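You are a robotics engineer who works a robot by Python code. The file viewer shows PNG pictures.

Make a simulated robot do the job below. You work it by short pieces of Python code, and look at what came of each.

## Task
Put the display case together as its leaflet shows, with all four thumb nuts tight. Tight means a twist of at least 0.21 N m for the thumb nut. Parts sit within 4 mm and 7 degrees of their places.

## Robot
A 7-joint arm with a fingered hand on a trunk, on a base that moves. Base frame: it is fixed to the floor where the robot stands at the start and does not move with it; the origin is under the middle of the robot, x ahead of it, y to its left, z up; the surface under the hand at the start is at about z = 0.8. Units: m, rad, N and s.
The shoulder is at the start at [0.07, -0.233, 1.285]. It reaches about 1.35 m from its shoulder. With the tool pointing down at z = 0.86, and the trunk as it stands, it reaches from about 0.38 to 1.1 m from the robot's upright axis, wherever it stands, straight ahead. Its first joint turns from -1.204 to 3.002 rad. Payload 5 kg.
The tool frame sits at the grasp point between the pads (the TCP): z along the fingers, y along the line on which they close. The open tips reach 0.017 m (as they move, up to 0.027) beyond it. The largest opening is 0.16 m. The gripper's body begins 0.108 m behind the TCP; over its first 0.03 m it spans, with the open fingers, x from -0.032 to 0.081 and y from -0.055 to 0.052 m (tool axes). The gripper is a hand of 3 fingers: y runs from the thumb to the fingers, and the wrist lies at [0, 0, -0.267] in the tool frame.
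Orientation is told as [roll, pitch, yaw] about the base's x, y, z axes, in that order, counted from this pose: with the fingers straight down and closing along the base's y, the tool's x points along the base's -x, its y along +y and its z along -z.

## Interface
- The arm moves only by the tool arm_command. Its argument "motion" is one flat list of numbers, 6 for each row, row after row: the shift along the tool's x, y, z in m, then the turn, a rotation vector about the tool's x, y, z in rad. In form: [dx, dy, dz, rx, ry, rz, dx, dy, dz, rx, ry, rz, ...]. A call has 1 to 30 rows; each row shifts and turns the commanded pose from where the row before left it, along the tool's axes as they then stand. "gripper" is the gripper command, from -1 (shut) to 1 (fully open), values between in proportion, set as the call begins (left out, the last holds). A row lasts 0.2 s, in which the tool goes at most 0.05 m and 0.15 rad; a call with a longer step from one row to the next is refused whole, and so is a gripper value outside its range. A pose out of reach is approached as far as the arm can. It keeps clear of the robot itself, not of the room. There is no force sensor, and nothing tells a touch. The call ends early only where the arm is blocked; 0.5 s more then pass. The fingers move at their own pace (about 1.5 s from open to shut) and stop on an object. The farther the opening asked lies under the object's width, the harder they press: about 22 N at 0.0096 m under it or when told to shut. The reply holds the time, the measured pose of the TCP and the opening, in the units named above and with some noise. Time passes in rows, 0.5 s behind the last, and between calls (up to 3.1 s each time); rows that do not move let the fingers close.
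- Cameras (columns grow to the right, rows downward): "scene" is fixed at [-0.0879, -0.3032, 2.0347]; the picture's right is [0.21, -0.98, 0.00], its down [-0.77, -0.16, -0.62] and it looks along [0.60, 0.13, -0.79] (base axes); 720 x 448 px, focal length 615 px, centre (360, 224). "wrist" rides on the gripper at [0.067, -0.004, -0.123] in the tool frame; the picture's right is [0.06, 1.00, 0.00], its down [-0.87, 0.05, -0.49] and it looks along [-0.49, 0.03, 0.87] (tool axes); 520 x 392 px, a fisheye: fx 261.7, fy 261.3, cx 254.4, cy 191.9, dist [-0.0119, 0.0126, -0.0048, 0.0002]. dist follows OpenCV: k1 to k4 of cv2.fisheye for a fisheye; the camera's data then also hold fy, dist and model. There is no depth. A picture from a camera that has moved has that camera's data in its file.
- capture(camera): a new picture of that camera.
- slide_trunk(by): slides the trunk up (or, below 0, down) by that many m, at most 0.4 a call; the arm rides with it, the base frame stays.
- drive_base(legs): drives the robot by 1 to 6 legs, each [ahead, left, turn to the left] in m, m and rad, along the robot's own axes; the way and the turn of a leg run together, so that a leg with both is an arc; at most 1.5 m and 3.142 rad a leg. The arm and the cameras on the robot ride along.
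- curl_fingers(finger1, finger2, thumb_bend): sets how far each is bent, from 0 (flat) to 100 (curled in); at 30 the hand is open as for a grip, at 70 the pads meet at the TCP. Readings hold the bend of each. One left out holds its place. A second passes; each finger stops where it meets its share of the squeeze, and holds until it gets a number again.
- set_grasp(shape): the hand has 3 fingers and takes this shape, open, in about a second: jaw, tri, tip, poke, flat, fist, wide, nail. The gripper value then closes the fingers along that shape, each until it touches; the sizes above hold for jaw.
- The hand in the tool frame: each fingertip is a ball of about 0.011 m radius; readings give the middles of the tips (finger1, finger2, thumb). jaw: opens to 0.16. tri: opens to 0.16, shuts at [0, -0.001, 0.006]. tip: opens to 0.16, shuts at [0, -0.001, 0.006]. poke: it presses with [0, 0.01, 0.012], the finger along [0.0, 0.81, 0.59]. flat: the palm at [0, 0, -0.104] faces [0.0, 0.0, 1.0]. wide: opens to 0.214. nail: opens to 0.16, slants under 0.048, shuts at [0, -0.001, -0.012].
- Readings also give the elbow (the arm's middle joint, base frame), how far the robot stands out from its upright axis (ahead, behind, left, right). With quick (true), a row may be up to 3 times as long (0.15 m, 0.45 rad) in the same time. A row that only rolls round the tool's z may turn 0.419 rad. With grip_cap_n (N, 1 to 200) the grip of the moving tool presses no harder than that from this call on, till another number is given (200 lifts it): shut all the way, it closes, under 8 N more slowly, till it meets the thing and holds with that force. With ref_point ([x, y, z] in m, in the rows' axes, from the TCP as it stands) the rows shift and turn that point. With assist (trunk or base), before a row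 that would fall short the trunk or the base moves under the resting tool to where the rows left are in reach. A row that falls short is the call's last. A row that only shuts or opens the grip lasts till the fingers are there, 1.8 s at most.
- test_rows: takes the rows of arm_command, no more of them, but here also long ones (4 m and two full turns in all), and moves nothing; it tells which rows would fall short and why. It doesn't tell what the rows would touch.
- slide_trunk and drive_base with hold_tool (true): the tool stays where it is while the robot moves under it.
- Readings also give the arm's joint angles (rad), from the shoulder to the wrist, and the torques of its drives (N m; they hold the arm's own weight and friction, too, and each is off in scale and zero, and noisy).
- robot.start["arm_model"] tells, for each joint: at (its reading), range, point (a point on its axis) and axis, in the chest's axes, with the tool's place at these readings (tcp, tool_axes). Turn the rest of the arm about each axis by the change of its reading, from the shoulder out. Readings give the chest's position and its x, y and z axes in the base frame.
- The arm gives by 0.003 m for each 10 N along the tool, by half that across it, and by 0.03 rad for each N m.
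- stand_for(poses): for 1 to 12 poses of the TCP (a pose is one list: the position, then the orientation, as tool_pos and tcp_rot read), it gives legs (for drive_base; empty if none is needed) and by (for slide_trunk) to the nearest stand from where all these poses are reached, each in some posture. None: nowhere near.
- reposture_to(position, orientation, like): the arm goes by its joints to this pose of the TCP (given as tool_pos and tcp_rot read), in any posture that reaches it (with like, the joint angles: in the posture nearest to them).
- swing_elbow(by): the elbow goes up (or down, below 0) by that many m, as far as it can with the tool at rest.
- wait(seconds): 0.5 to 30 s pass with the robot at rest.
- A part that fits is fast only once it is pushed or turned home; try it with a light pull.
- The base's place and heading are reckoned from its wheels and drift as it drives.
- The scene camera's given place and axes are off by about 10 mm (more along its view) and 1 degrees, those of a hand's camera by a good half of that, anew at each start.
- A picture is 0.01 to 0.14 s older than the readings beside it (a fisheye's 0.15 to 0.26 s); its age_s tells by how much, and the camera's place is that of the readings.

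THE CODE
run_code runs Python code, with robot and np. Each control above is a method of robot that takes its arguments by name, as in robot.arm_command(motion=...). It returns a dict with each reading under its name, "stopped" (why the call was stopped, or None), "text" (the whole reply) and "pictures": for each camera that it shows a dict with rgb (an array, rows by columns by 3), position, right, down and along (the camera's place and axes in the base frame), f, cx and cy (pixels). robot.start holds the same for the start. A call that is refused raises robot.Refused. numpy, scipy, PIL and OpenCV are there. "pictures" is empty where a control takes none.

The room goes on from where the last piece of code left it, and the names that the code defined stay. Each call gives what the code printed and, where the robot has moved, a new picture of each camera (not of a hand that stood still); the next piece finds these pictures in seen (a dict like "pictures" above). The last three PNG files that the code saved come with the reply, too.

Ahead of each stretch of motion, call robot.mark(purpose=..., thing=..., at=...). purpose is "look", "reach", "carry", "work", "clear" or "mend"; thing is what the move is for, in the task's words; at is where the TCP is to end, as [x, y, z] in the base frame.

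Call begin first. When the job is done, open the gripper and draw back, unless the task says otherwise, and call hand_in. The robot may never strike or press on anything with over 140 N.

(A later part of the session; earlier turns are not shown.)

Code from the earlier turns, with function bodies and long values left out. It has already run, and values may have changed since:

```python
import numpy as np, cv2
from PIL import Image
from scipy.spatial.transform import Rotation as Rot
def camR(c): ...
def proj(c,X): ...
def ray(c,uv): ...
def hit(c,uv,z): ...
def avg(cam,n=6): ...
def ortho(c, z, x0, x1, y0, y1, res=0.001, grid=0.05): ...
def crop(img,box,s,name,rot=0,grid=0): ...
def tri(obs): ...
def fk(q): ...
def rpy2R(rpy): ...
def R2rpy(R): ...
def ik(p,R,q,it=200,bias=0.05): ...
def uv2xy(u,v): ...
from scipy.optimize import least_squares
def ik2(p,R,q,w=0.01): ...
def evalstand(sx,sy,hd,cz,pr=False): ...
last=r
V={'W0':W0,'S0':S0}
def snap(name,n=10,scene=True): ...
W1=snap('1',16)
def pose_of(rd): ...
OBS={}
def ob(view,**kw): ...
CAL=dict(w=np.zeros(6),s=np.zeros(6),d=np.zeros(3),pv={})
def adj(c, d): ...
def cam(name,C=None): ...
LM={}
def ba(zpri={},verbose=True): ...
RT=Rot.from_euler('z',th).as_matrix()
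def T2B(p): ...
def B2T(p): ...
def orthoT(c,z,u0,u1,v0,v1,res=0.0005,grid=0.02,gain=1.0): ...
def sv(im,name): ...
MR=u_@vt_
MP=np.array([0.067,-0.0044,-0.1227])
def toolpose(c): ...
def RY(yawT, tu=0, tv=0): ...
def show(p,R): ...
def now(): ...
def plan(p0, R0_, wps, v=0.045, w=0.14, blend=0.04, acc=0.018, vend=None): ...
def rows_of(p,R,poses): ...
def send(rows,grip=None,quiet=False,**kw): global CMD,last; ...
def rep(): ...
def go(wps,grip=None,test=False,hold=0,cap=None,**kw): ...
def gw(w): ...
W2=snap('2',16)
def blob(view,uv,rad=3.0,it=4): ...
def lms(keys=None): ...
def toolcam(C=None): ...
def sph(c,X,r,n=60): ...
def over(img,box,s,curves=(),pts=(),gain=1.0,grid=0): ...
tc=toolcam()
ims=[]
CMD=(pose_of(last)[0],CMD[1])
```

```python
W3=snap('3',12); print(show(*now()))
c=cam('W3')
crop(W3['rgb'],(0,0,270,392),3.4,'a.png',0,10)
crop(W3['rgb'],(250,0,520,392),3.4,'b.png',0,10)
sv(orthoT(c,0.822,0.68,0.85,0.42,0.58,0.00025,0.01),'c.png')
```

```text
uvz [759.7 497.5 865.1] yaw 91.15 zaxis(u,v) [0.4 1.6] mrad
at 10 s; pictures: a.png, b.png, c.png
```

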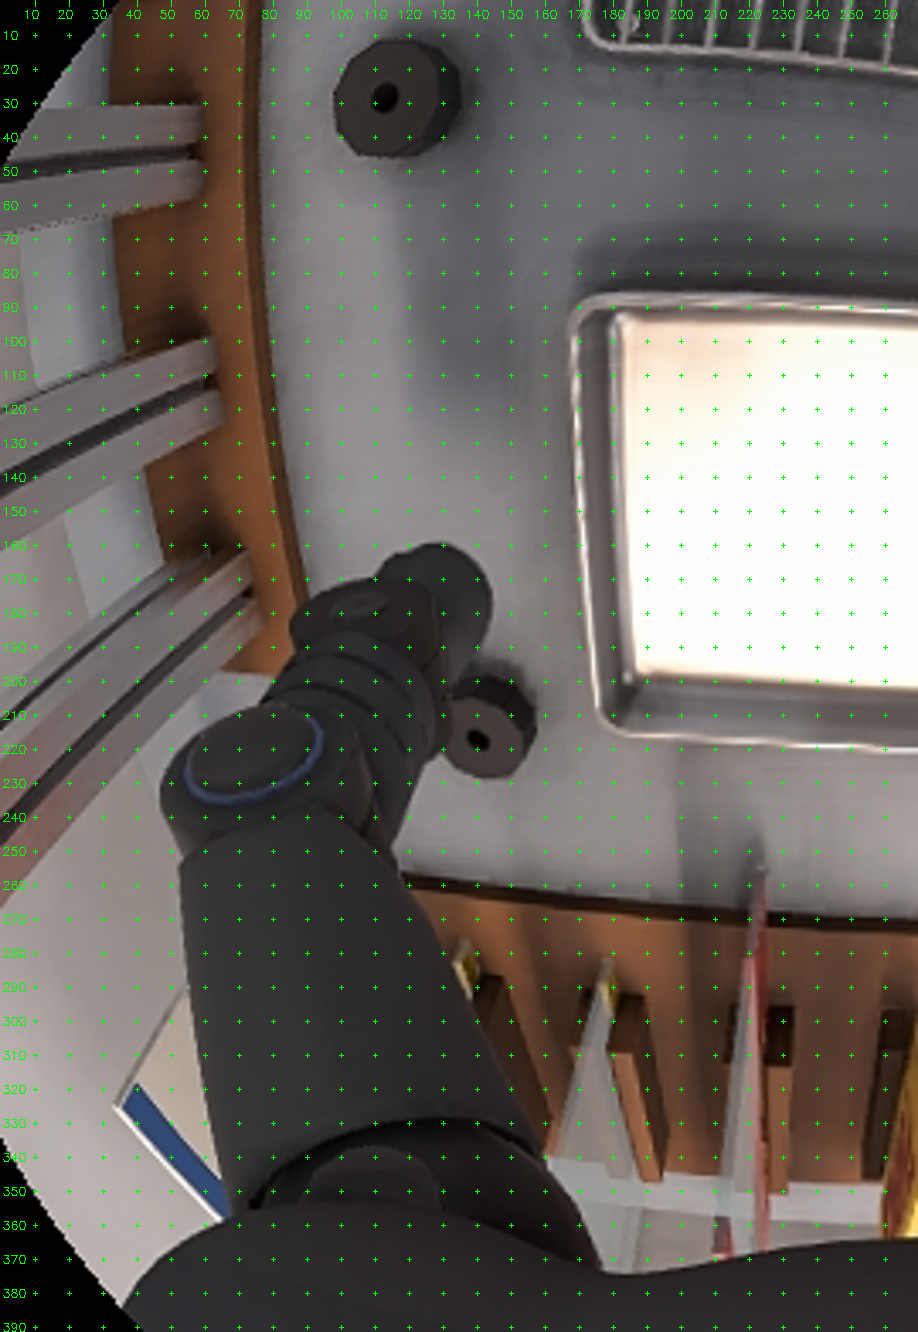

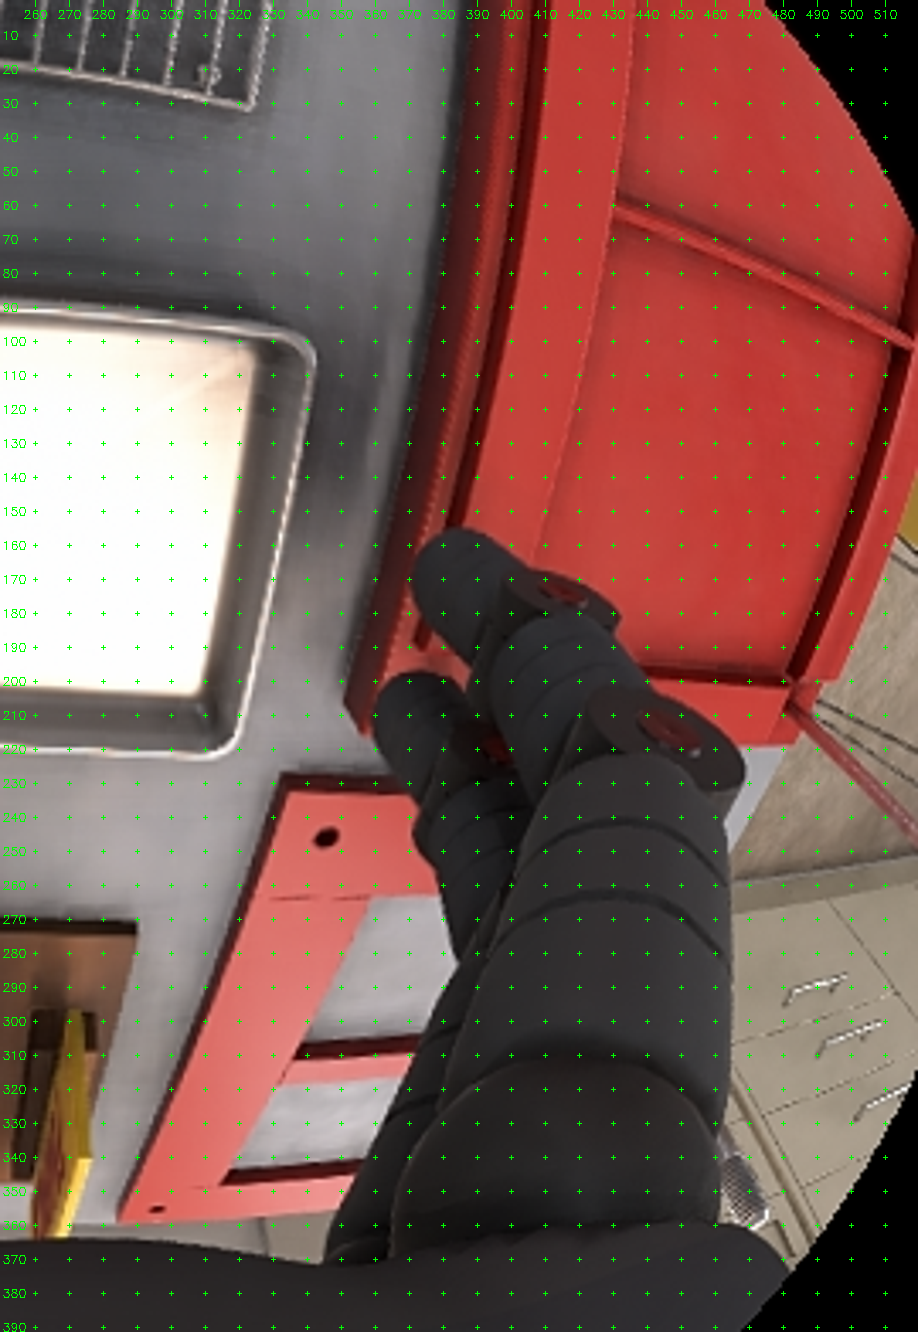

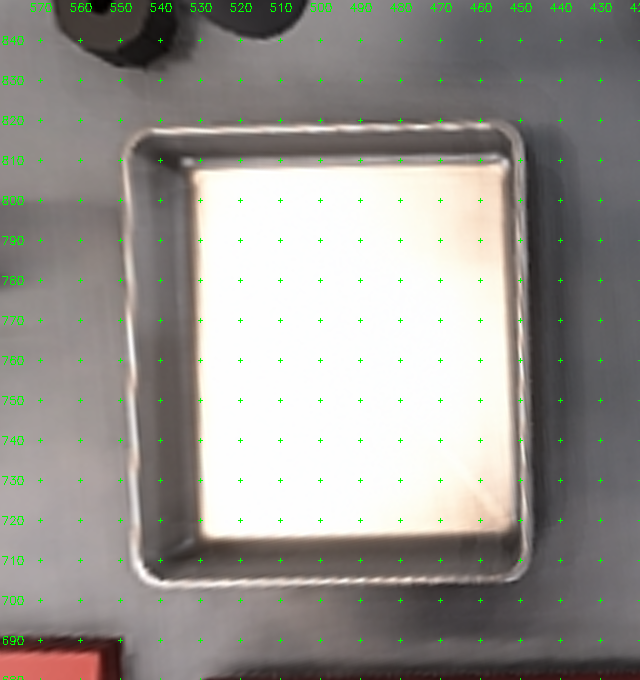

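```python
ob('W3',n2=(113.2,28.2),n1=(140.3,217.0),hBR=(345.5,245.7),hBL=(296.0,355.2),rkR=(289.6,274.2),wBR=(358.5,263.5),wBL=(314.0,348.2),sgR=(274.2,340.3),rimD=(430.2,62.2),rFLb=(483.5,206.5),bpR=(33.6,325.3))
for k,rad in dict(n2=6.5,n1=5,hBR=5,hBL=3).items():
    b=blob('W3',OBS[k]['W3'],rad); print(k,(b-OBS[k]['W3']).round(2)); OBS[k]['W3']=b
ba(verbose=False); lms(); print({v:(x*1e3).round(1) for v,x in CAL['pv'].items()})
for k in ('n1','n2','hBR','hBL','rkR'):
    print(k,[ (B2T(tri([(V[v],OBS[k][v]) for v in vs])[0])*1e3).round(1) for vs in (('W1','W2'),('W2','W3'),('W1','W3'))])
```

```text
n2 [-0.31  0.31]
n1 [-0.1   0.36]
hBR [0.12 0.44]
hBL [-0.22  0.23]
w [  7.6 -10.3  -3.7   4.1  -1.   -3.8] +- [2.9 3.6 4.3 3.  3.  4.7]
s [ -9.1  -3.1  -3.3  10.8   6.1 -10.8] d [-4.1 -5.3  9.7]
hFL [501.2 835.9 792.1] {}
hBL [653.5 834.2 793.6] {}
hBR [652.  580.6 795.2] {}
hFR [500.3 581.6 794.6] {}
n1 [852.6 557.6 802.4] {}
n2 [864.3 394.3 803.2] {'W2': (0.2, 0.7)}
n3 [856.2 320.2 805.1] {}
n4 [ 727.6 -130.9  802.9] {}
k1 [743.1  95.4 810.7] {}
k2 [736.1 -40.7 813.7] {}
tabFL [439.2 872.3 779.9] {}
wFL [526.5 807.1 793.9] {}
wBL [627.6 808.2 793.5] {}
wBR [626.9 607.1 793.6] {}
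rkR [702.1 627.6 790.9] {}
rkL [698.7 807.1 791.4] {}
sgR [721.  642.9 866.3] {}
sgL [718.9 793.8 866.3] {}
fpR [772.8 602.1 914.5] {}
fpL [770.2 836.  913.9] {}
bpR [931.6 604.3 916.5] {}
pbL [910.5 549.2 790.2] {}
l1a [684.  140.5 793.9] {}
l1b [692.2  40.1 794.8] {}
l1c [801.5  48.9 793.7] {}
l2a [682.2  11.2 795.1] {}
l2b [679.3 -88.9 794.6] {}
l2c [789.4 -93.1 794.8] {}
l2d [792.9   7.4 793.8] {}
bFR [479.6 248.4 803.2] {}
rBLt [641.7 520.3 957.8] {'S0': (-0.1, 1.1)}
p1t [934.2 519.9 926.6] {'W1': (-0.3, 0.7)}
p2t [932.7 457.8 929.7] {}
p3t [935.6 398.4 927.6] {}
rFLt [491.5 518.5 960.3] {}
rimA [653.7 505.  817. ] {}
rimB [630.2 506.3 815.4] {}
rBLb [642.  519.  809.7] {'S0': (0.1, -1.3), 'W0': (-1.6, -0.6)}
rFLb [490.4 515.9 807.5] {'W0': (0.3, -0.8)}
rFRb [494.8 265.7 807.5] {}
rBRb [646.1 267.3 808.9] {}
rBRt [646.2 268.8 959.5] {}
rimD [628.2 394.7 809.3] {}
{'W0': array([-0. ,  0. , -0. , -0.4,  0.3,  0.1]), 'W1': array([ 0.1,  0.1, -0.2, -0.7, -0.1, -0.7]), 'W2': array([-0.1, -0.3,  1. ,  1.1, -0.9,  0.1]), 'W3': array([ 0.1,  0.1, -0.5,  0.1,  0.6,  0.4])}
n1 [array([856.1, 566.1, 813.5]), array([860.2, 571.9, 801.1]), array([856.8, 565.2, 810.9])]
n2 [array([867.6, 406.1, 813.1]), array([871.9, 405.8, 800.3]), array([863.8, 408.2, 816.7])]
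hBR [array([660.2, 589.2, 808.3]), array([654.7, 598.7, 790.6]), array([662. , 588.2, 803.2])]
hBL [array([662.3, 836.4, 807.1]), array([658.7, 853.3, 794.3]), array([663.4, 837.9, 801.8])]
rkR [array([708.9, 635. , 802.7]), array([707.3, 644.7, 788.9]), array([710.4, 634.3, 798.7])]
at 10 s; pictures: none, as the robot has not moved
```

```python
CAL['w']=np.array([-1.3,0,0,2.8,-2.3,-3.6])*1e-3; CAL['pv']={}
c=cam('W3')
pts=[hit(c,uv,0.807) for uv in [(168.5,150),(334,160),(255,87.5),(245,220.5)]]
print([ (B2T(p)*1e3).round(1) for p in pts])
ctr=np.array([(B2T(pts[0])[0]+B2T(pts[1])[0])/2,(B2T(pts[2])[1]+B2T(pts[3])[1])/2]); print(ctr)
def rebase():
    global CMD
    CMD=(0.5*(pose_of(last)[0]+now()[0]),CMD[1])
rebase()
go([((ctr[0],ctr[1],0.8075),91.4)],v=0.02)
last=send([np.zeros(6)],grip=gw(0.105),grip_cap_n=12)
print(last['fingertips'],show(*now()))
```

```text
[array([826.7, 501.1, 807. ]), array([700.1, 498.6, 807. ]), array([765.1, 450.9, 807. ]), array([764.1, 560.4, 807. ])]
[0.76337222 0.50565467]
t 11.2 cmd  uvz [763.4 505.7 807.5] yaw 91.40 zaxis(u,v) [0. 0.] mrad
   meas uvz [764.3 504.7 816. ] yaw 91.20 zaxis(u,v) [-4.  -0.1] mrad w 0.1382 bend [35.0, 35.0, 36.0]
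   q [-0.611, 1.923, -0.023, 1.592, -0.904, 0.272, -0.433] tau [13.63, 45.84, 9.87, -2.22, 2.73, 0.44, -0.03]
t 11.9 cmd  uvz [763.4 505.7 807.5] yaw 91.40 zaxis(u,v) [0. 0.] mrad
   meas uvz [765.6 508.8 815.4] yaw 91.37 zaxis(u,v) [-4.   1.9] mrad w 0.1256 bend [38.0, 38.0, 38.0]
   q [-0.611, 1.923, -0.021, 1.592, -0.902, 0.272, -0.433] tau [12.96, 44.96, 8.0, -2.79, 0.79, -0.09, 0.04]
[[0.0154, 0.0741, 0.0054], [-0.0148, 0.0731, 0.0048], [0.0, -0.0759, 0.003]] uvz [765.7 507.9 816. ] yaw 91.28 zaxis(u,v) [-1.2  0.3] mrad
at 12 s; pictures: scene, wrist
```

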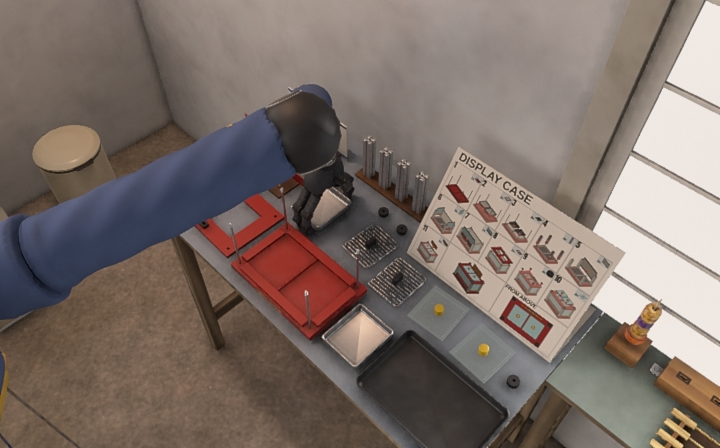

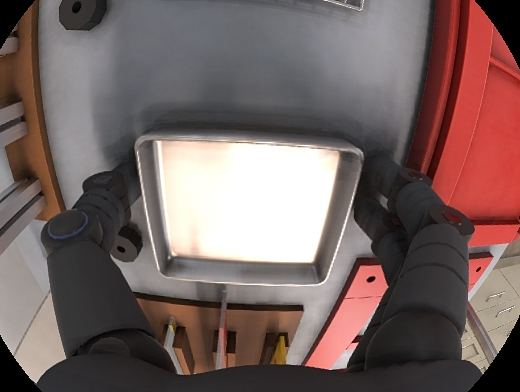

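```python
W4=snap('4',12)
ob('W4',n2=(76.5,7.5),n1=(123.5,249.2),hBR=(371,278.7),hFR=(478.5,269),rkR=(303.5,311))
for k,rad in dict(n2=7.5,n1=6,hBR=6,hFR=4.5).items():
    b=blob('W4',OBS[k]['W4'],rad); print(k,(b-OBS[k]['W4']).round(2)); OBS[k]['W4']=b
del OBS['rkR']['W4']
PRI=dict(w=np.r_[.004,.004,.012,[.008]*3],pv=np.r_[[.0008]*3,[.002]*3])
def ba(zpri={}):
    names=[k for k in OBS if len(OBS[k])>1]; views=sorted({v for k in names for v in OBS[k]}); wv=[v for v in views if v[0]=='W']
    for k in names:
        if k not in LM: LM[k]=tri([(cam(v),uv) for v,uv in OBS[k].items()])[0]
    idx={v:[i for i,k in enumerate(names) if v in OBS[k]] for v in views}; uvs={v:np.array([OBS[names[i]][v] for i in idx[v]]) for v in views}
    x0=np.r_[CAL['w'],CAL['s'],CAL['d'],np.concatenate([CAL['pv'].get(v,np.zeros(6)) for v in wv]),np.concatenate([LM[k] for k in names])]
    n0=15+6*len(wv)
    def un(x): return dict(w=x[:6],s=x[6:12],d=x[12:15],pv={v:x[15+6*i:21+6*i] for i,v in enumerate(wv)}),x[n0:].reshape(-1,3)
    def f(x):
        C,L=un(x); r=[]
        for v in views:
            e=((proj(cam(v,C),L[idx[v]])-uvs[v])/0.35).ravel(); r.append(e/(1+(e/2.5)**2)**0.25)
        r.append(C['w']/PRI['w']); r.append(C['s']/np.r_[.012,.012,.03,[.02]*3]); r.append(C['d']/[.015,.015,.015])
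        for v in wv: r.append(C['pv'][v]/PRI['pv'])
        for k,(z,s) in zpri.items(): r.append([(L[names.index(k),2]-z)/s])
        return np.concatenate(r)
    s=least_squares(f,x0,x_scale=1e-3)
    C,L=un(s.x); CAL.update(C)
    for k,l in zip(names,L): LM[k]=l
    sd=np.sqrt(np.diag(np.linalg.inv(s.jac.T@s.jac)))
    print('cost',round(2*s.cost,1),'dof',len(s.fun)-len(s.x),'w',(C['w']*1e3).round(1),'+-',(sd[:6]*1e3).round(1)); print('s',(C['s']*1e3).round(1),'d',(C['d']*1e3).round(1))
    print({v:(x*1e3).round(1).tolist() for v,x in CAL['pv'].items()})
ba(); lms(['tabFL','hBR','n1','n2','rkR','rimA','rBLb'])
ba(dict(tabFL=(0.8,0.003),rkR=(0.808,0.003))); lms()
tc=toolcam(); ims=[]
for c in (W2,W4):
    cs=[sph(tc,np.array(x),0.011) for x in c['rd']['fingertips']]
    ims.append(np.hstack([over(c['rgb'],(80,145,170,245),6,cs,gain=1.8),over(c['rgb'],(340,145,440,245),6,cs,gain=1.8)]))
sv(np.vstack(ims),'a.png'); print(tc['position'])
```

```text
n2 [-0.3  -1.02]
n1 [-2.9  -0.35]
hBR [-0.43  0.14]
hFR [-0.44 -0.02]
cost 125.5 dof 119 w [  3.3  -3.4 -10.3   0.6  -0.7  -4.8] +- [2.6 3.3 7.2 3.  3.  4.3]
s [ -5.2 -10.6   5.7  14.1   3.5 -10.5] d [0.1 5.1 8.4]
{'W0': [0.0, -0.1, 0.3, -0.6, -0.0, -0.1], 'W1': [0.2, 0.4, -0.5, -1.3, -0.1, -0.6], 'W2': [-0.6, -0.6, 1.4, 0.1, -0.1, -0.1], 'W3': [0.1, 1.5, -2.2, 0.6, 0.0, 0.2], 'W4': [0.4, -1.3, 1.0, 1.3, 0.2, 0.3]}
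tabFL [445.8 871.8 794.4] {}
hBR [657.  583.1 808.9] {}
n1 [855.5 560.3 816.2] {}
n2 [867.  398.9 817.1] {}
rkR [706.6 629.8 804.6] {}
rimA [658.9 508.2 829.6] {}
rBLb [647.4 522.1 822.4] {'S0': (0.2, -1.3), 'W0': (-1.9, -0.6)}
cost 126.0 dof 121 w [  3.1  -2.  -13.9   0.1  -0.6  -5.1] +- [2.6 2.2 3.  2.9 3.  4.3]
s [ -4.6 -11.8   2.4  14.7   3.4 -10.5] d [0.3 4.9 8.2]
{'W0': [0.0, -0.1, 0.3, -0.6, -0.0, -0.1], 'W1': [0.1, 0.4, -0.5, -1.4, -0.2, -0.6], 'W2': [-0.5, -0.6, 1.3, 0.1, -0.1, -0.1], 'W3': [0.1, 1.5, -2.2, 0.6, 0.0, 0.2], 'W4': [0.4, -1.3, 1.0, 1.3, 0.2, 0.3]}
hFL [507.3 835.5 810.1] {}
hBL [658.2 834.1 811.8] {}
hBR [657.1 582.7 812.7] {}
hFR [506.7 583.5 811.9] {}
n1 [855.7 559.9 820. ] {}
n2 [867.2 398.5 820.9] {}
n3 [859.5 324.8 821.9] {}
n4 [ 731.6 -122.3  819.9] {}
k1 [746.9 101.6 827.9] {}
k2 [739.9 -33.2 830.7] {}
tabFL [445.8 870.9 798.9] {}
wFL [532.4 807.  811.7] {}
wBL [632.6 808.2 811.5] {}
wBR [632.2 609.  810.8] {}
rkR [706.7 629.4 808.4] {}
rkL [703.2 807.4 809.4] {}
sgR [725.4 644.1 883.1] {}
sgL [723.1 794.  883.3] {}
fpR [776.9 603.5 930.4] {}
fpL [774.  835.9 930.6] {}
bpR [934.1 606.  933. ] {}
pbL [912.7 551.7 808.2] {}
l1a [688.5 146.2 811.3] {}
l1b [696.6  46.9 812.1] {}
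l1c [804.9  55.8 810.6] {}
l2a [686.7  18.2 812.3] {}
l2b [683.8 -80.8 811.7] {}
l2c [792.8 -84.9 811.7] {}
l2d [796.4  14.7 810.7] {}
bFR [486.4 252.8 820.3] {}
rBLt [646.3 522.2 973.5] {'S0': (-0.3, 1.1)}
p1t [935.9 522.1 942.8] {}
p2t [935.1 461.1 944.9] {}
p3t [938.2 402.4 942.3] {}
rFLt [498.2 520.5 975. ] {}
rimA [659.1 507.7 833.4] {}
rimB [635.7 509.  831.8] {}
rBLb [647.5 521.7 826.2] {'S0': (0.2, -1.3), 'W0': (-1.9, -0.6)}
rFLb [497.1 518.3 824.3] {'W0': (0.2, -0.7)}
rFRb [501.3 269.9 824.7] {}
rBRb [651.  271.6 826.4] {}
rBRt [650.6 272.2 975.8] {}
rimD [635.2 398.7 827.9] {}
[ 0.07575903 -0.00186233 -0.13378837]
at 12 s; pictures: a.png
```

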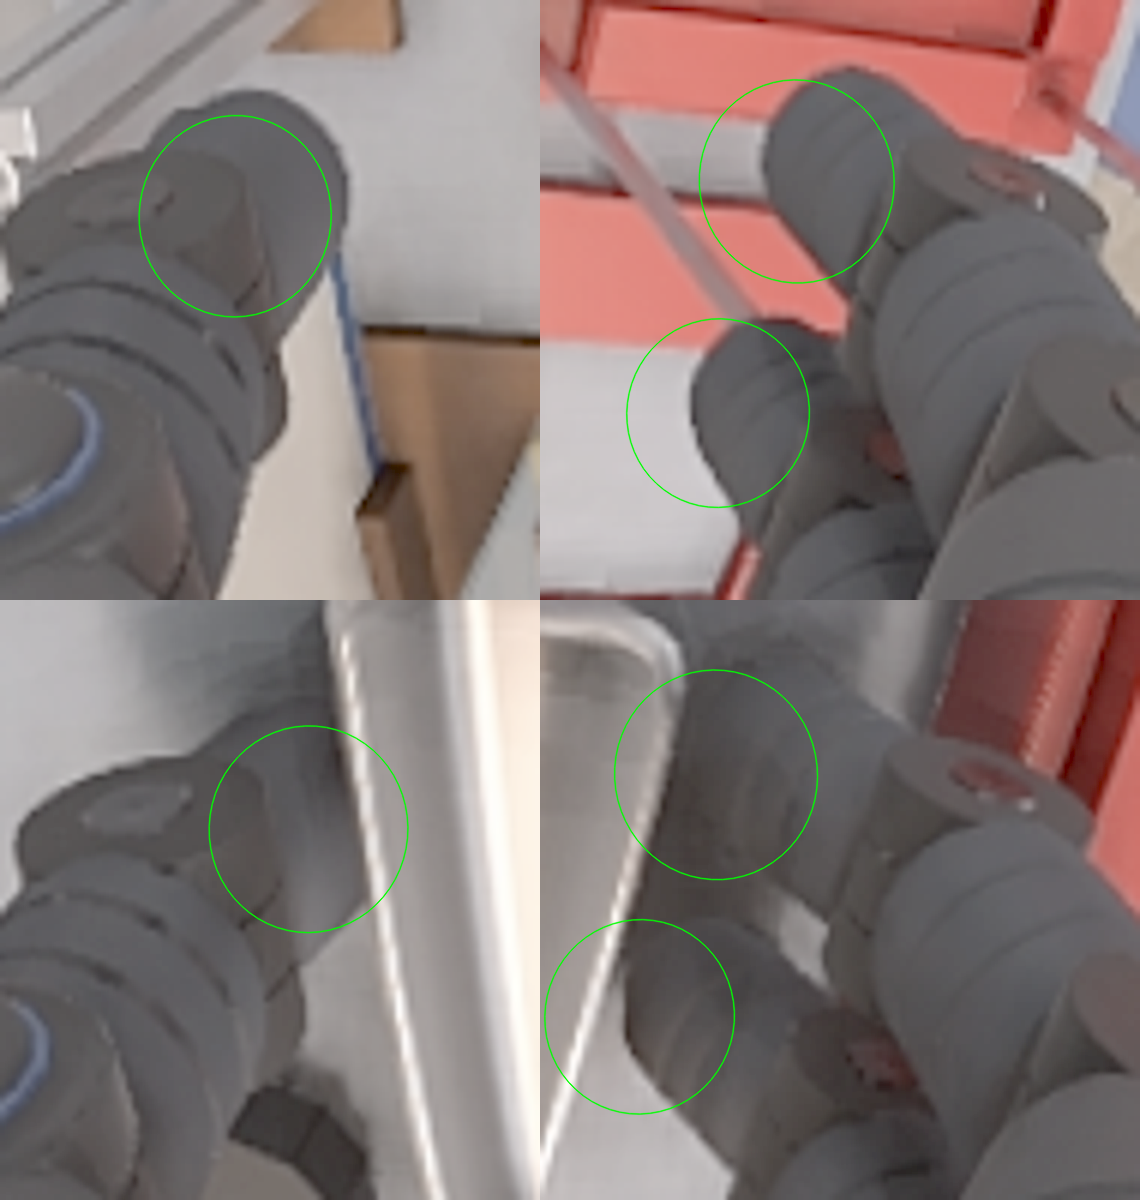

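```python
CAL['w']=np.array([-1.5,-1,-6,2,-1.5,-4])*1e-3; CAL['pv']={}
c=cam('W4')
pts=[B2T(hit(c,uv,0.825)) for uv in [(139.5,190),(355.5,195),(250,130.5),(243,285)]]
print(np.round(pts,4))
robot.mark(purpose='mend',thing='first tray',at=list(T2B((0.763,0.503,0.8235))))
go([((0.7630,0.5030,0.8235),91.4)],grip=gw(0.136),v=0.012)
last=send([np.zeros(6)],grip=gw(0.105),grip_cap_n=12)
print(last['fingertips'],show(*now()))
```

```text
[[0.8313 0.5082 0.825 ]
 [0.712  0.5007 0.825 ]
 [0.7727 0.4711 0.825 ]
 [0.769  0.5777 0.825 ]]
t 12.8 cmd  uvz [763.  503.  823.5] yaw 91.40 zaxis(u,v) [0. 0.] mrad
   meas uvz [765.3 504.3 823.7] yaw 91.08 zaxis(u,v) [-1.  2.] mrad w 0.1398 bend [35.0, 35.0, 35.0]
   q [-0.557, 1.918, -0.052, 1.607, -0.92, 0.265, -0.436] tau [20.74, 61.44, 15.21, -6.04, 0.01, 0.02, 0.07]
t 14.2 cmd  uvz [763.  503.  823.5] yaw 91.40 zaxis(u,v) [0. 0.] mrad
   meas uvz [765.4 503.8 823.1] yaw 91.08 zaxis(u,v) [-3.   1.9] mrad w 0.1168 bend [41.0, 41.0, 40.0]
   q [-0.557, 1.918, -0.054, 1.609, -0.922, 0.265, -0.436] tau [20.97, 62.94, 15.68, -6.59, 0.04, -0.03, 0.05]
[[0.0145, 0.068, 0.006], [-0.0149, 0.0674, 0.0059], [-0.0001, -0.0734, 0.0051]] uvz [763.1 503.8 823. ] yaw 91.19 zaxis(u,v) [-0.6  0.3] mrad
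at 14 s; pictures: scene, wrist
```

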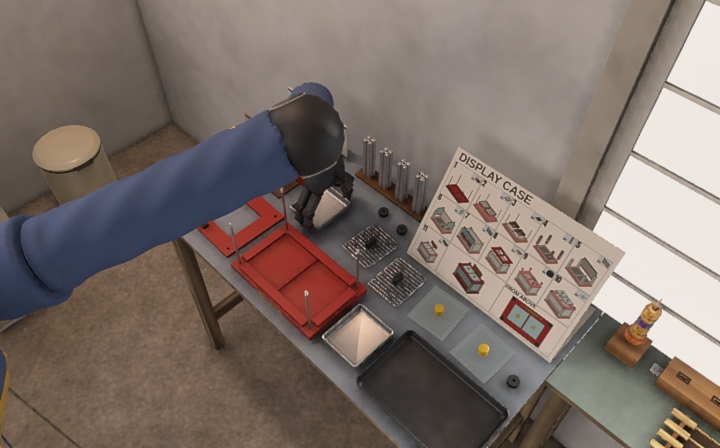

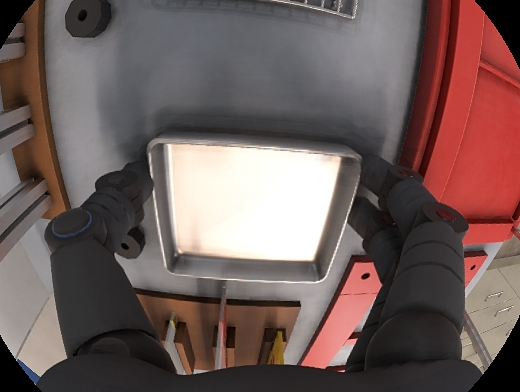

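```python
W5=snap('5',12)
sv(np.vstack([np.hstack([over(V[a]['rgb'],(270,160,380,260),6,grid=10,gain=1.3) for a in pr]) for pr in (('S2','S3'),('S4','S5'))]),'a.png')
sv(over(W5['rgb'],(90,100,430,320),4,gain=1.5,grid=10),'b.png')
sv(over(W4['rgb'],(90,100,430,320),4,gain=1.5,grid=10),'c.png')
```

```text
at 14 s; pictures: a.png, b.png, c.png
```

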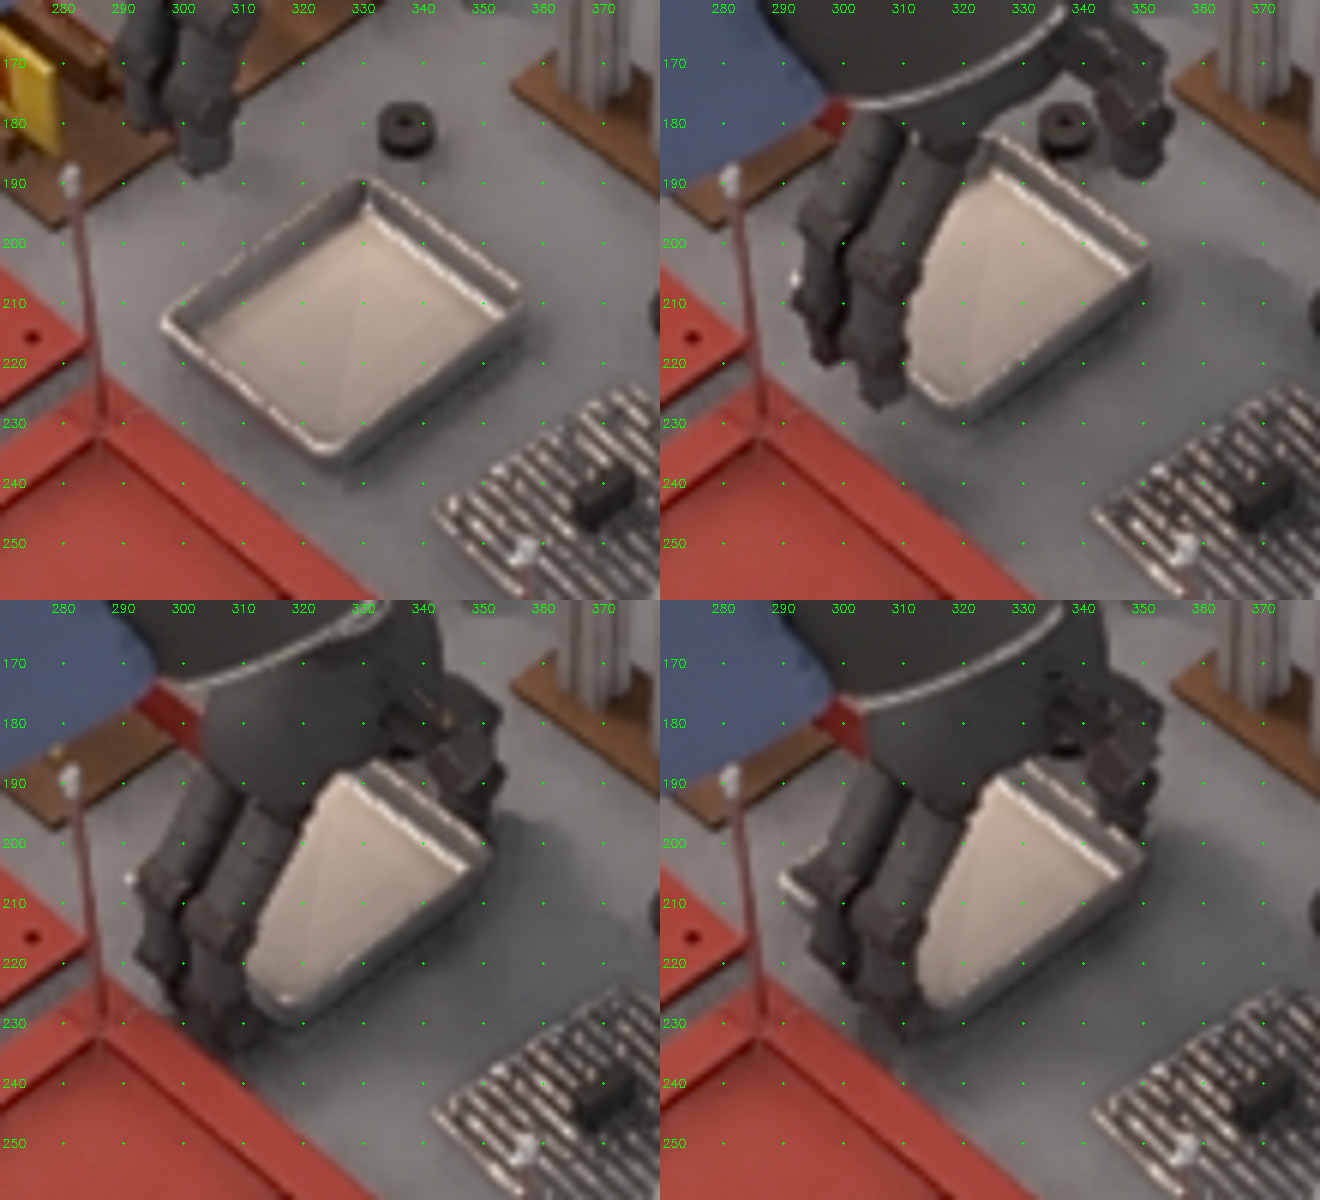

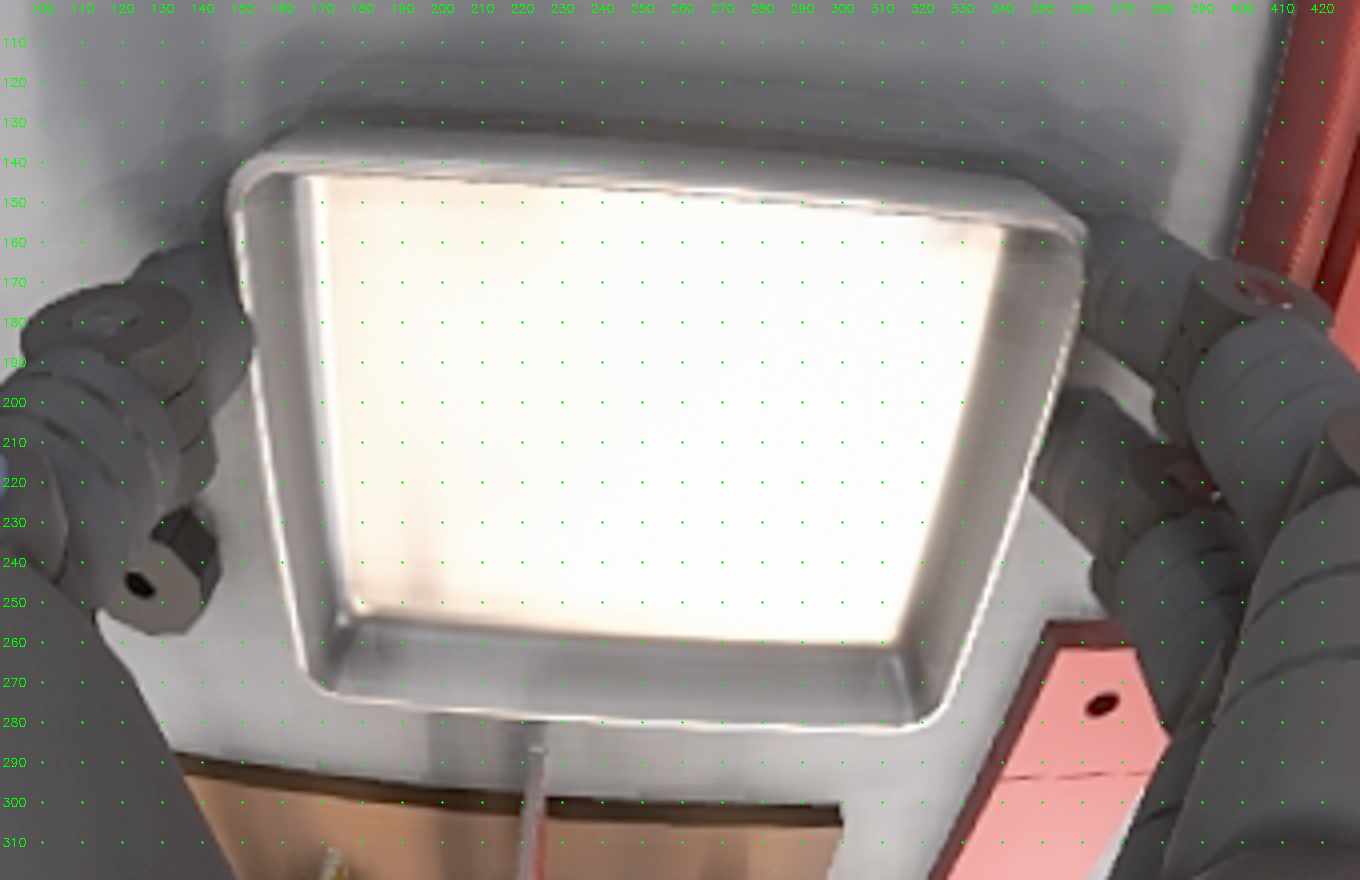

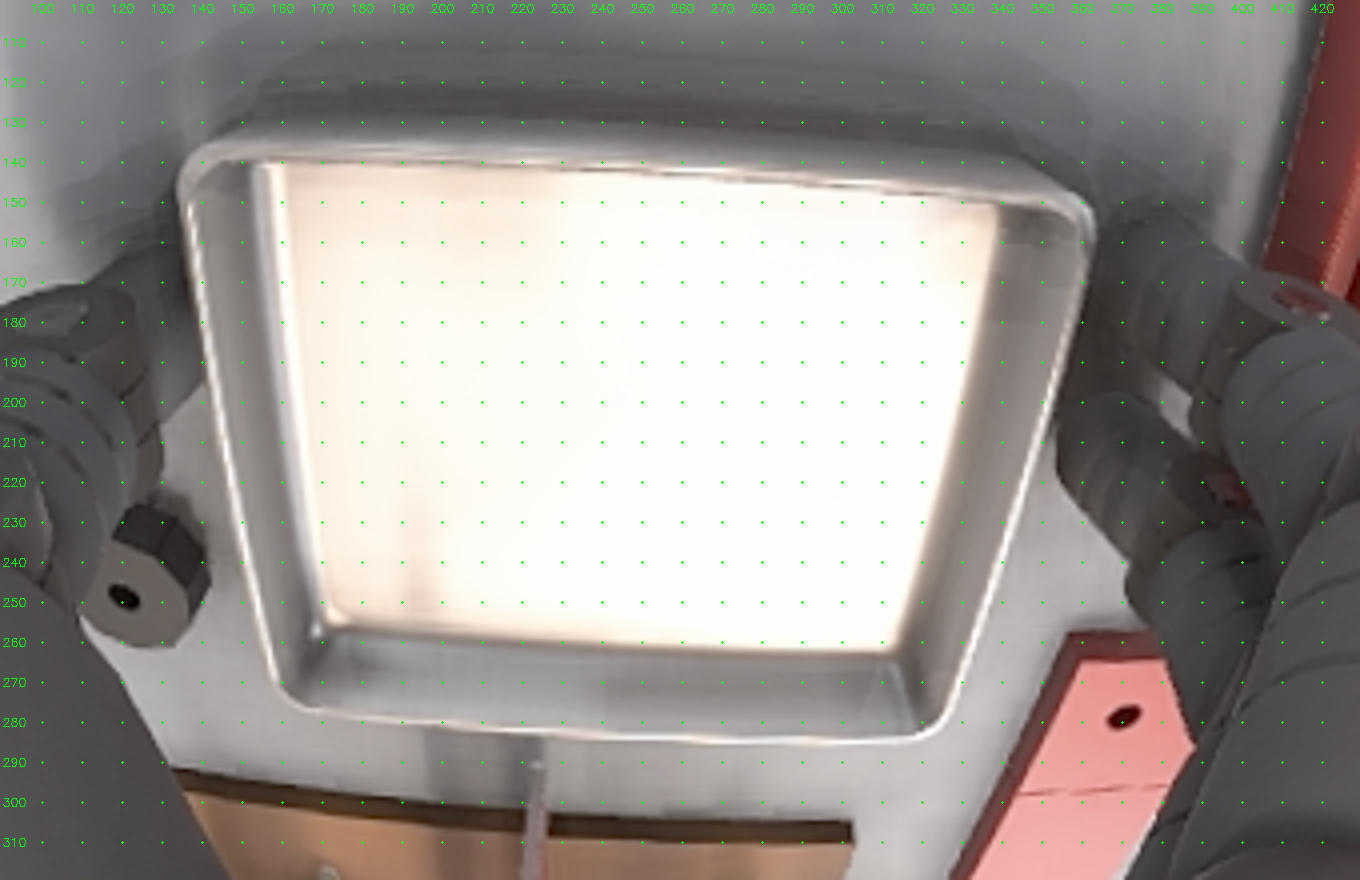

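```python
rebase()
robot.mark(purpose='carry',thing='first tray',at=list(T2B((0.574,0.434,0.85))))
go([((0.763,0.495,0.875),91),((0.745,0.425,0.885),90.5),((0.574,0.430,0.885),90.5)],v=0.035,blend=0.03,hold=2)
print(show(*now()))
```

```text
t 16.7 cmd  uvz [574. 430. 885.] yaw 90.50 zaxis(u,v) [0. 0.] mrad
   meas uvz [576.  428.3 885.7] yaw 90.85 zaxis(u,v) [-5.  -3.1] mrad w 0.1168 bend [41.0, 41.0, 40.0]
   q [0.044, 2.108, -0.721, 2.124, -0.757, 0.152, -0.246] tau [10.64, 64.55, 12.73, -5.03, -0.05, 0.06, 0.02]
uvz [575.8 428.9 885.9] yaw 90.62 zaxis(u,v) [-2.7 -3.2] mrad
at 17 s; pictures: scene, wrist
```

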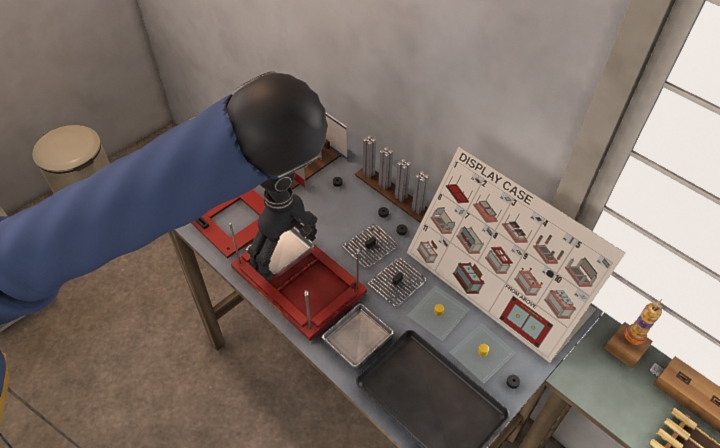

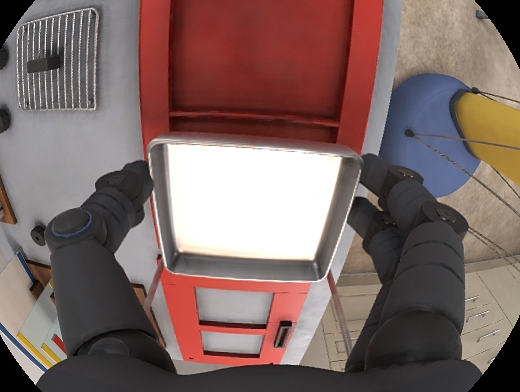

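```python
W6=snap('6',12)
from scipy.spatial import cKDTree
from scipy import ndimage as ndi
class G:
    # geometry in table frame, mm in, m out
    def __init__(s): s.seg=[];s.rad=[];s.tag=[];s.box=[];s.fr()
    def fr(s,u=0,v=0,z=0,yaw=0,tu=0,tv=0,R=None,p=None):
        if R is None: R=RT@Rot.from_rotvec([tu*1e-3,tv*1e-3,0]).as_matrix()@Rot.from_euler('z',yaw,degrees=True).as_matrix(); p=T2B(np.array([u,v,z])*1e-3)
        s.R,s.p=R,p; return s
    def X(s,q): return np.asarray(q,float)*1e-3@s.R.T+s.p
    def line(s,a,b,tag,r=0): s.seg.append(s.X([a,b]));s.rad.append(r*1e-3);s.tag.append(tag)
    def poly(s,pts,tag):
        Q=s.X(pts)
        for i in range(len(Q)): s.seg.append(np.array([Q[i],Q[(i+1)%len(Q)]]));s.rad.append(0);s.tag.append(tag)
    def rect(s,a0,a1,b0,b1,z,tag): s.poly([(a0,b0,z),(a1,b0,z),(a1,b1,z),(a0,b1,z)],tag)
    def circ(s,a,b,z,r,tag,n=12,ph=0):
        t=np.arange(n)*2*np.pi/n+ph; s.poly(np.c_[a+r*np.cos(t),b+r*np.sin(t),np.full(n,z)],tag)
    def solid(s,a0,a1,b0,b1,z0,z1): s.box.append((s.X([(a0+a1)/2,(b0+b1)/2,(z0+z1)/2]),s.R,np.abs([a1-a0,b1-b0,z1-z0])/2e3))
    def cub(s,a0,a1,b0,b1,z0,z1,tag,bot=True,vert=True,solid=True):
        s.rect(a0,a1,b0,b1,z1,tag)
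        if bot: s.rect(a0,a1,b0,b1,z0,tag+'_b')
        if vert:
            for a in(a0,a1):
                for b in(b0,b1): s.line((a,b,z0),(a,b,z1),tag+'_v')
        if solid: s.solid(a0,a1,b0,b1,z0,z1)
    def rod(s,a,b,z0,z1,r,tag):
        s.line((a,b,z0),(a,b,z1),tag,r); s.line((a,b,z0),(a,b,z1),tag,-r); k=r*0.65; s.solid(a-k,a+k,b-k,b+k,z0,z1)
    def done(s): s.seg=np.array(s.seg);s.rad=np.array(s.rad);return s
def gpts(g,c,si,t):
    A=g.seg[si,0];B=g.seg[si,1];X=A+(B-A)*t[:,None];r=g.rad[si]
    if np.any(r!=0):
        n=np.cross(B-A,X-c['position']);X=X+n/np.linalg.norm(n,axis=1,keepdims=True)*r[:,None]
    return X
def visible(g,c,X):
    o=np.asarray(c['position']);vis=np.ones(len(X),bool)
    for p,R,h in g.box:
        oo=(o-p)@R;d=(X-o)@R;d=np.where(np.abs(d)<1e-12,1e-12,d);h=h-1.2e-4
        t1=(-h-oo)/d;t2=(h-oo)/d;tn=np.minimum(t1,t2).max(1);tf=np.maximum(t1,t2).min(1)
        vis&=~((tn<tf)&(tn<1)&(tf>0))
    return vis
def handmask(name):
    c=V[name]
    if 'mask' not in c:
        im=c['rgb'].astype(int);m=np.zeros(im.shape[:2],bool)
        if name[0]=='W':
            dark=(im.max(2)<78)&(im.max(2)-im.min(2)<16);dark=ndi.binary_opening(dark,iterations=2)
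            lab,n=ndi.label(dark);keep=set(lab[-3,:])|set(lab[2,[2,-3]]);keep.discard(0);m=np.isin(lab,list(keep))
            m=ndi.binary_fill_holes(ndi.binary_closing(np.pad(m,8,mode='edge'),iterations=4))[8:-8,8:-8];m=ndi.binary_dilation(m,iterations=3)
        c['mask']=m
    return c['mask']
def addmask(name,poly):
    m=handmask(name).astype(np.uint8);cv2.fillPoly(m,[np.array(poly,np.int32)],1);V[name]['mask']=m>0
def samples(g,c,step=2.0):
    si=[];ts=[]
    for i in range(len(g.seg)):
        uv=proj(c,np.linspace(g.seg[i,0],g.seg[i,1],5));L=np.linalg.norm(np.diff(uv,axis=0),axis=1).sum();n=int(min(max(1,L/step),300))
        si+=[i]*n;ts+=list((np.arange(n)+0.5)/n)
    si=np.array(si);ts=np.array(ts);X=gpts(g,c,si,ts);uv=proj(c,X);H,Wd=c['rgb'].shape[:2]
    ok=visible(g,c,X)&(uv[:,0]>4)&(uv[:,0]<Wd-5)&(uv[:,1]>4)&(uv[:,1]<H-5)&((X-c['position'])@c['along']>0)
    si,ts,uv=si[ok],ts[ok],uv[ok];d=proj(c,gpts(g,c,si,ts+1e-3))-uv;d/=np.linalg.norm(d,axis=1,keepdims=True)+1e-15
    return si,ts,uv,np.c_[-d[:,1],d[:,0]]
def detect(g,name,c,rng=2.5,thr=5,use=None,sep=2.2):
    si,ts,uv,n=samples(g,c)
    if len(si)==0: return si,ts,uv,n
    ok=~handmask(name)[uv[:,1].round().astype(int),uv[:,0].round().astype(int)]
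    s2,_,uv2,n2=samples(g,c,0.7);tr=cKDTree(uv2)
    for j,l in enumerate(tr.query_ball_point(uv,sep)):
        l=np.array(l,int);l=l[s2[l]!=si[j]]
        if len(l) and np.any(np.abs((uv2[l]-uv[j])@n[j])>0.9) and not g.tag[si[j]].startswith('o'): ok[j]=False
    if use is not None: ok&=np.array([bool(use(g.tag[i])) for i in si])
    si,ts,uv,n=si[ok],ts[ok],uv[ok],n[ok]
    if len(si)==0: return si,ts,uv,n
    o=np.arange(-rng-0.75,rng+0.76,0.125);im=c['rgb'].astype(np.float32);tg=np.c_[n[:,1],-n[:,0]];pr=0
    for k in(-0.8,0,0.8):
        q=(uv[:,None]+k*tg[:,None]+o[None,:,None]*n[:,None]).astype(np.float32);pr=pr+cv2.remap(im,q[...,0],q[...,1],cv2.INTER_CUBIC)/3
    gr=np.linalg.norm(pr[:,10:]-pr[:,:-10],axis=2)/1.25;oc=o[5:-5]
    pk=np.zeros_like(gr,bool);pk[:,1:-1]=(gr[:,1:-1]>=gr[:,:-2])&(gr[:,1:-1]>gr[:,2:])
    sc=np.where(pk,gr*np.exp(-0.5*(oc/(rng*0.8))**2),0);j=sc.argmax(1);ar=np.arange(len(j));ok=pk[ar,j]&(gr[ar,j]>thr)
    w=np.clip(gr-0.6*gr[ar,j][:,None],0,None)*(np.abs(oc[None]-oc[j][:,None])<1.1);off=(w*oc).sum(1)/(w.sum(1)+1e-9)
    return si[ok],ts[ok],(uv+off[:,None]*n)[ok],n[ok]
def draw(g,name,box=None,s=2.5,det=None,gain=1.3,c=None,use=None,grid=0):
    c=c or cam(name);H,Wd=c['rgb'].shape[:2];box=box or (0,0,Wd,H);a=over(c['rgb'],box,s,gain=gain,grid=grid)
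    si,ts,uv,n=samples(g,c,max(0.5,4/s));q=((uv-box[:2]+0.5)*s-0.5).round().astype(int);ok=(q[:,0]>=0)&(q[:,0]<a.shape[1]-1)&(q[:,1]>=0)&(q[:,1]<a.shape[0]-1)
    if use is not None: ok&=np.array([bool(use(g.tag[i])) for i in si])
    for dx,dy in((0,0),(1,0),(0,1)): a[q[ok,1]+dy,q[ok,0]+dx]=(0,255,0)
    if det is not None:
        q=((det[2]-box[:2]+0.5)*s-0.5).round().astype(int);ok=(q[:,0]>=0)&(q[:,0]<a.shape[1]-1)&(q[:,1]>=0)&(q[:,1]<a.shape[0]-1)
        for dx,dy in((0,0),(1,0),(0,1),(1,1)): a[q[ok,1]+dy,q[ok,0]+dx]=(0,200,255)
    return a
P=dict(zt=800,bu=575,bv=396,byaw=0.6,bA=90,bB=140,zb=822,zr=829,ai=62,ao=83,bi=112,bo=133,al=62,bl=112,dw=1.5,zd=828,ra=74.5,rb=124,rr=3,zrod=971,
       tu=583,tv=710,tyaw=-0.2,tA=89,tB=139,tz=809,tz0=802,wa=49.5,wb0=8,wb1=99,hr=3.6,tabu=449,tabv=871,tabyaw=0)
def m_base(g,P):
    g.fr(P['bu'],P['bv'],0,P['byaw']); g.cub(-P['bA'],P['bA'],-P['bB'],P['bB'],P['zt'],P['zb'],'base',bot=False)
    for s in(-1,1):
        g.cub(s*P['ai'],s*P['ao'],-P['bl'],P['bl'],P['zb'],P['zr'],'rimA'); g.cub(-P['al'],P['al'],s*P['bi'],s*P['bo'],P['zb'],P['zr'],'rimB')
        for s2 in(-1,1): g.rod(s*P['ra'],s2*P['rb'],P['zb']+2,P['zrod']-12,P['rr'],'rod')
    g.cub(-P['ai'],P['ai'],-P['dw'],P['dw'],P['zb'],P['zd'],'div',vert=False)
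def m_topL(g,P,z1,z0):
    A,B,wa,w0,w1=P['tA'],P['tB'],P['wa'],P['wb0'],P['wb1']
    g.cub(-A,A,-B,B,z0,z1,'top',solid=False)
    for s in(-1,1):
        g.cub(-wa,wa,s*w0,s*w1,z0,z1,'win',solid=False); g.solid(s*wa,s*A,-B,B,z0,z1); g.solid(-A,A,s*w1,s*B,z0,z1)
        for s2 in(-1,1): g.circ(s*P['ra'],s2*P['rb'],z1,P['hr'],'ohole',8)
    g.solid(-A,A,-w0,w0,z0,z1)
def m_top(g,P):
    g.fr(P['tu'],P['tv'],0,P['tyaw']); m_topL(g,P,P['tz'],P['tz0']); g.solid(-80,-62,-35,35,P['tz'],P['tz']+12)
def m_table(g,P):
    g.fr(P['tabu'],P['tabv'],0,P['tabyaw']); g.line((0,0,P['zt']),(0,-1000,P['zt']),'table'); g.line((0,0,P['zt']),(250,0,P['zt']),'table')
def model0(P,name=None):
    g=G(); m_base(g,P); m_top(g,P); m_table(g,P); return g.done()
g=model0(P)
sv(draw(g,'W6'),'a.png'); sv(draw(g,'W2'),'b.png'); sv(draw(g,'W1'),'c.png')
```

```text
at 17 s; pictures: a.png, b.png, c.png
```

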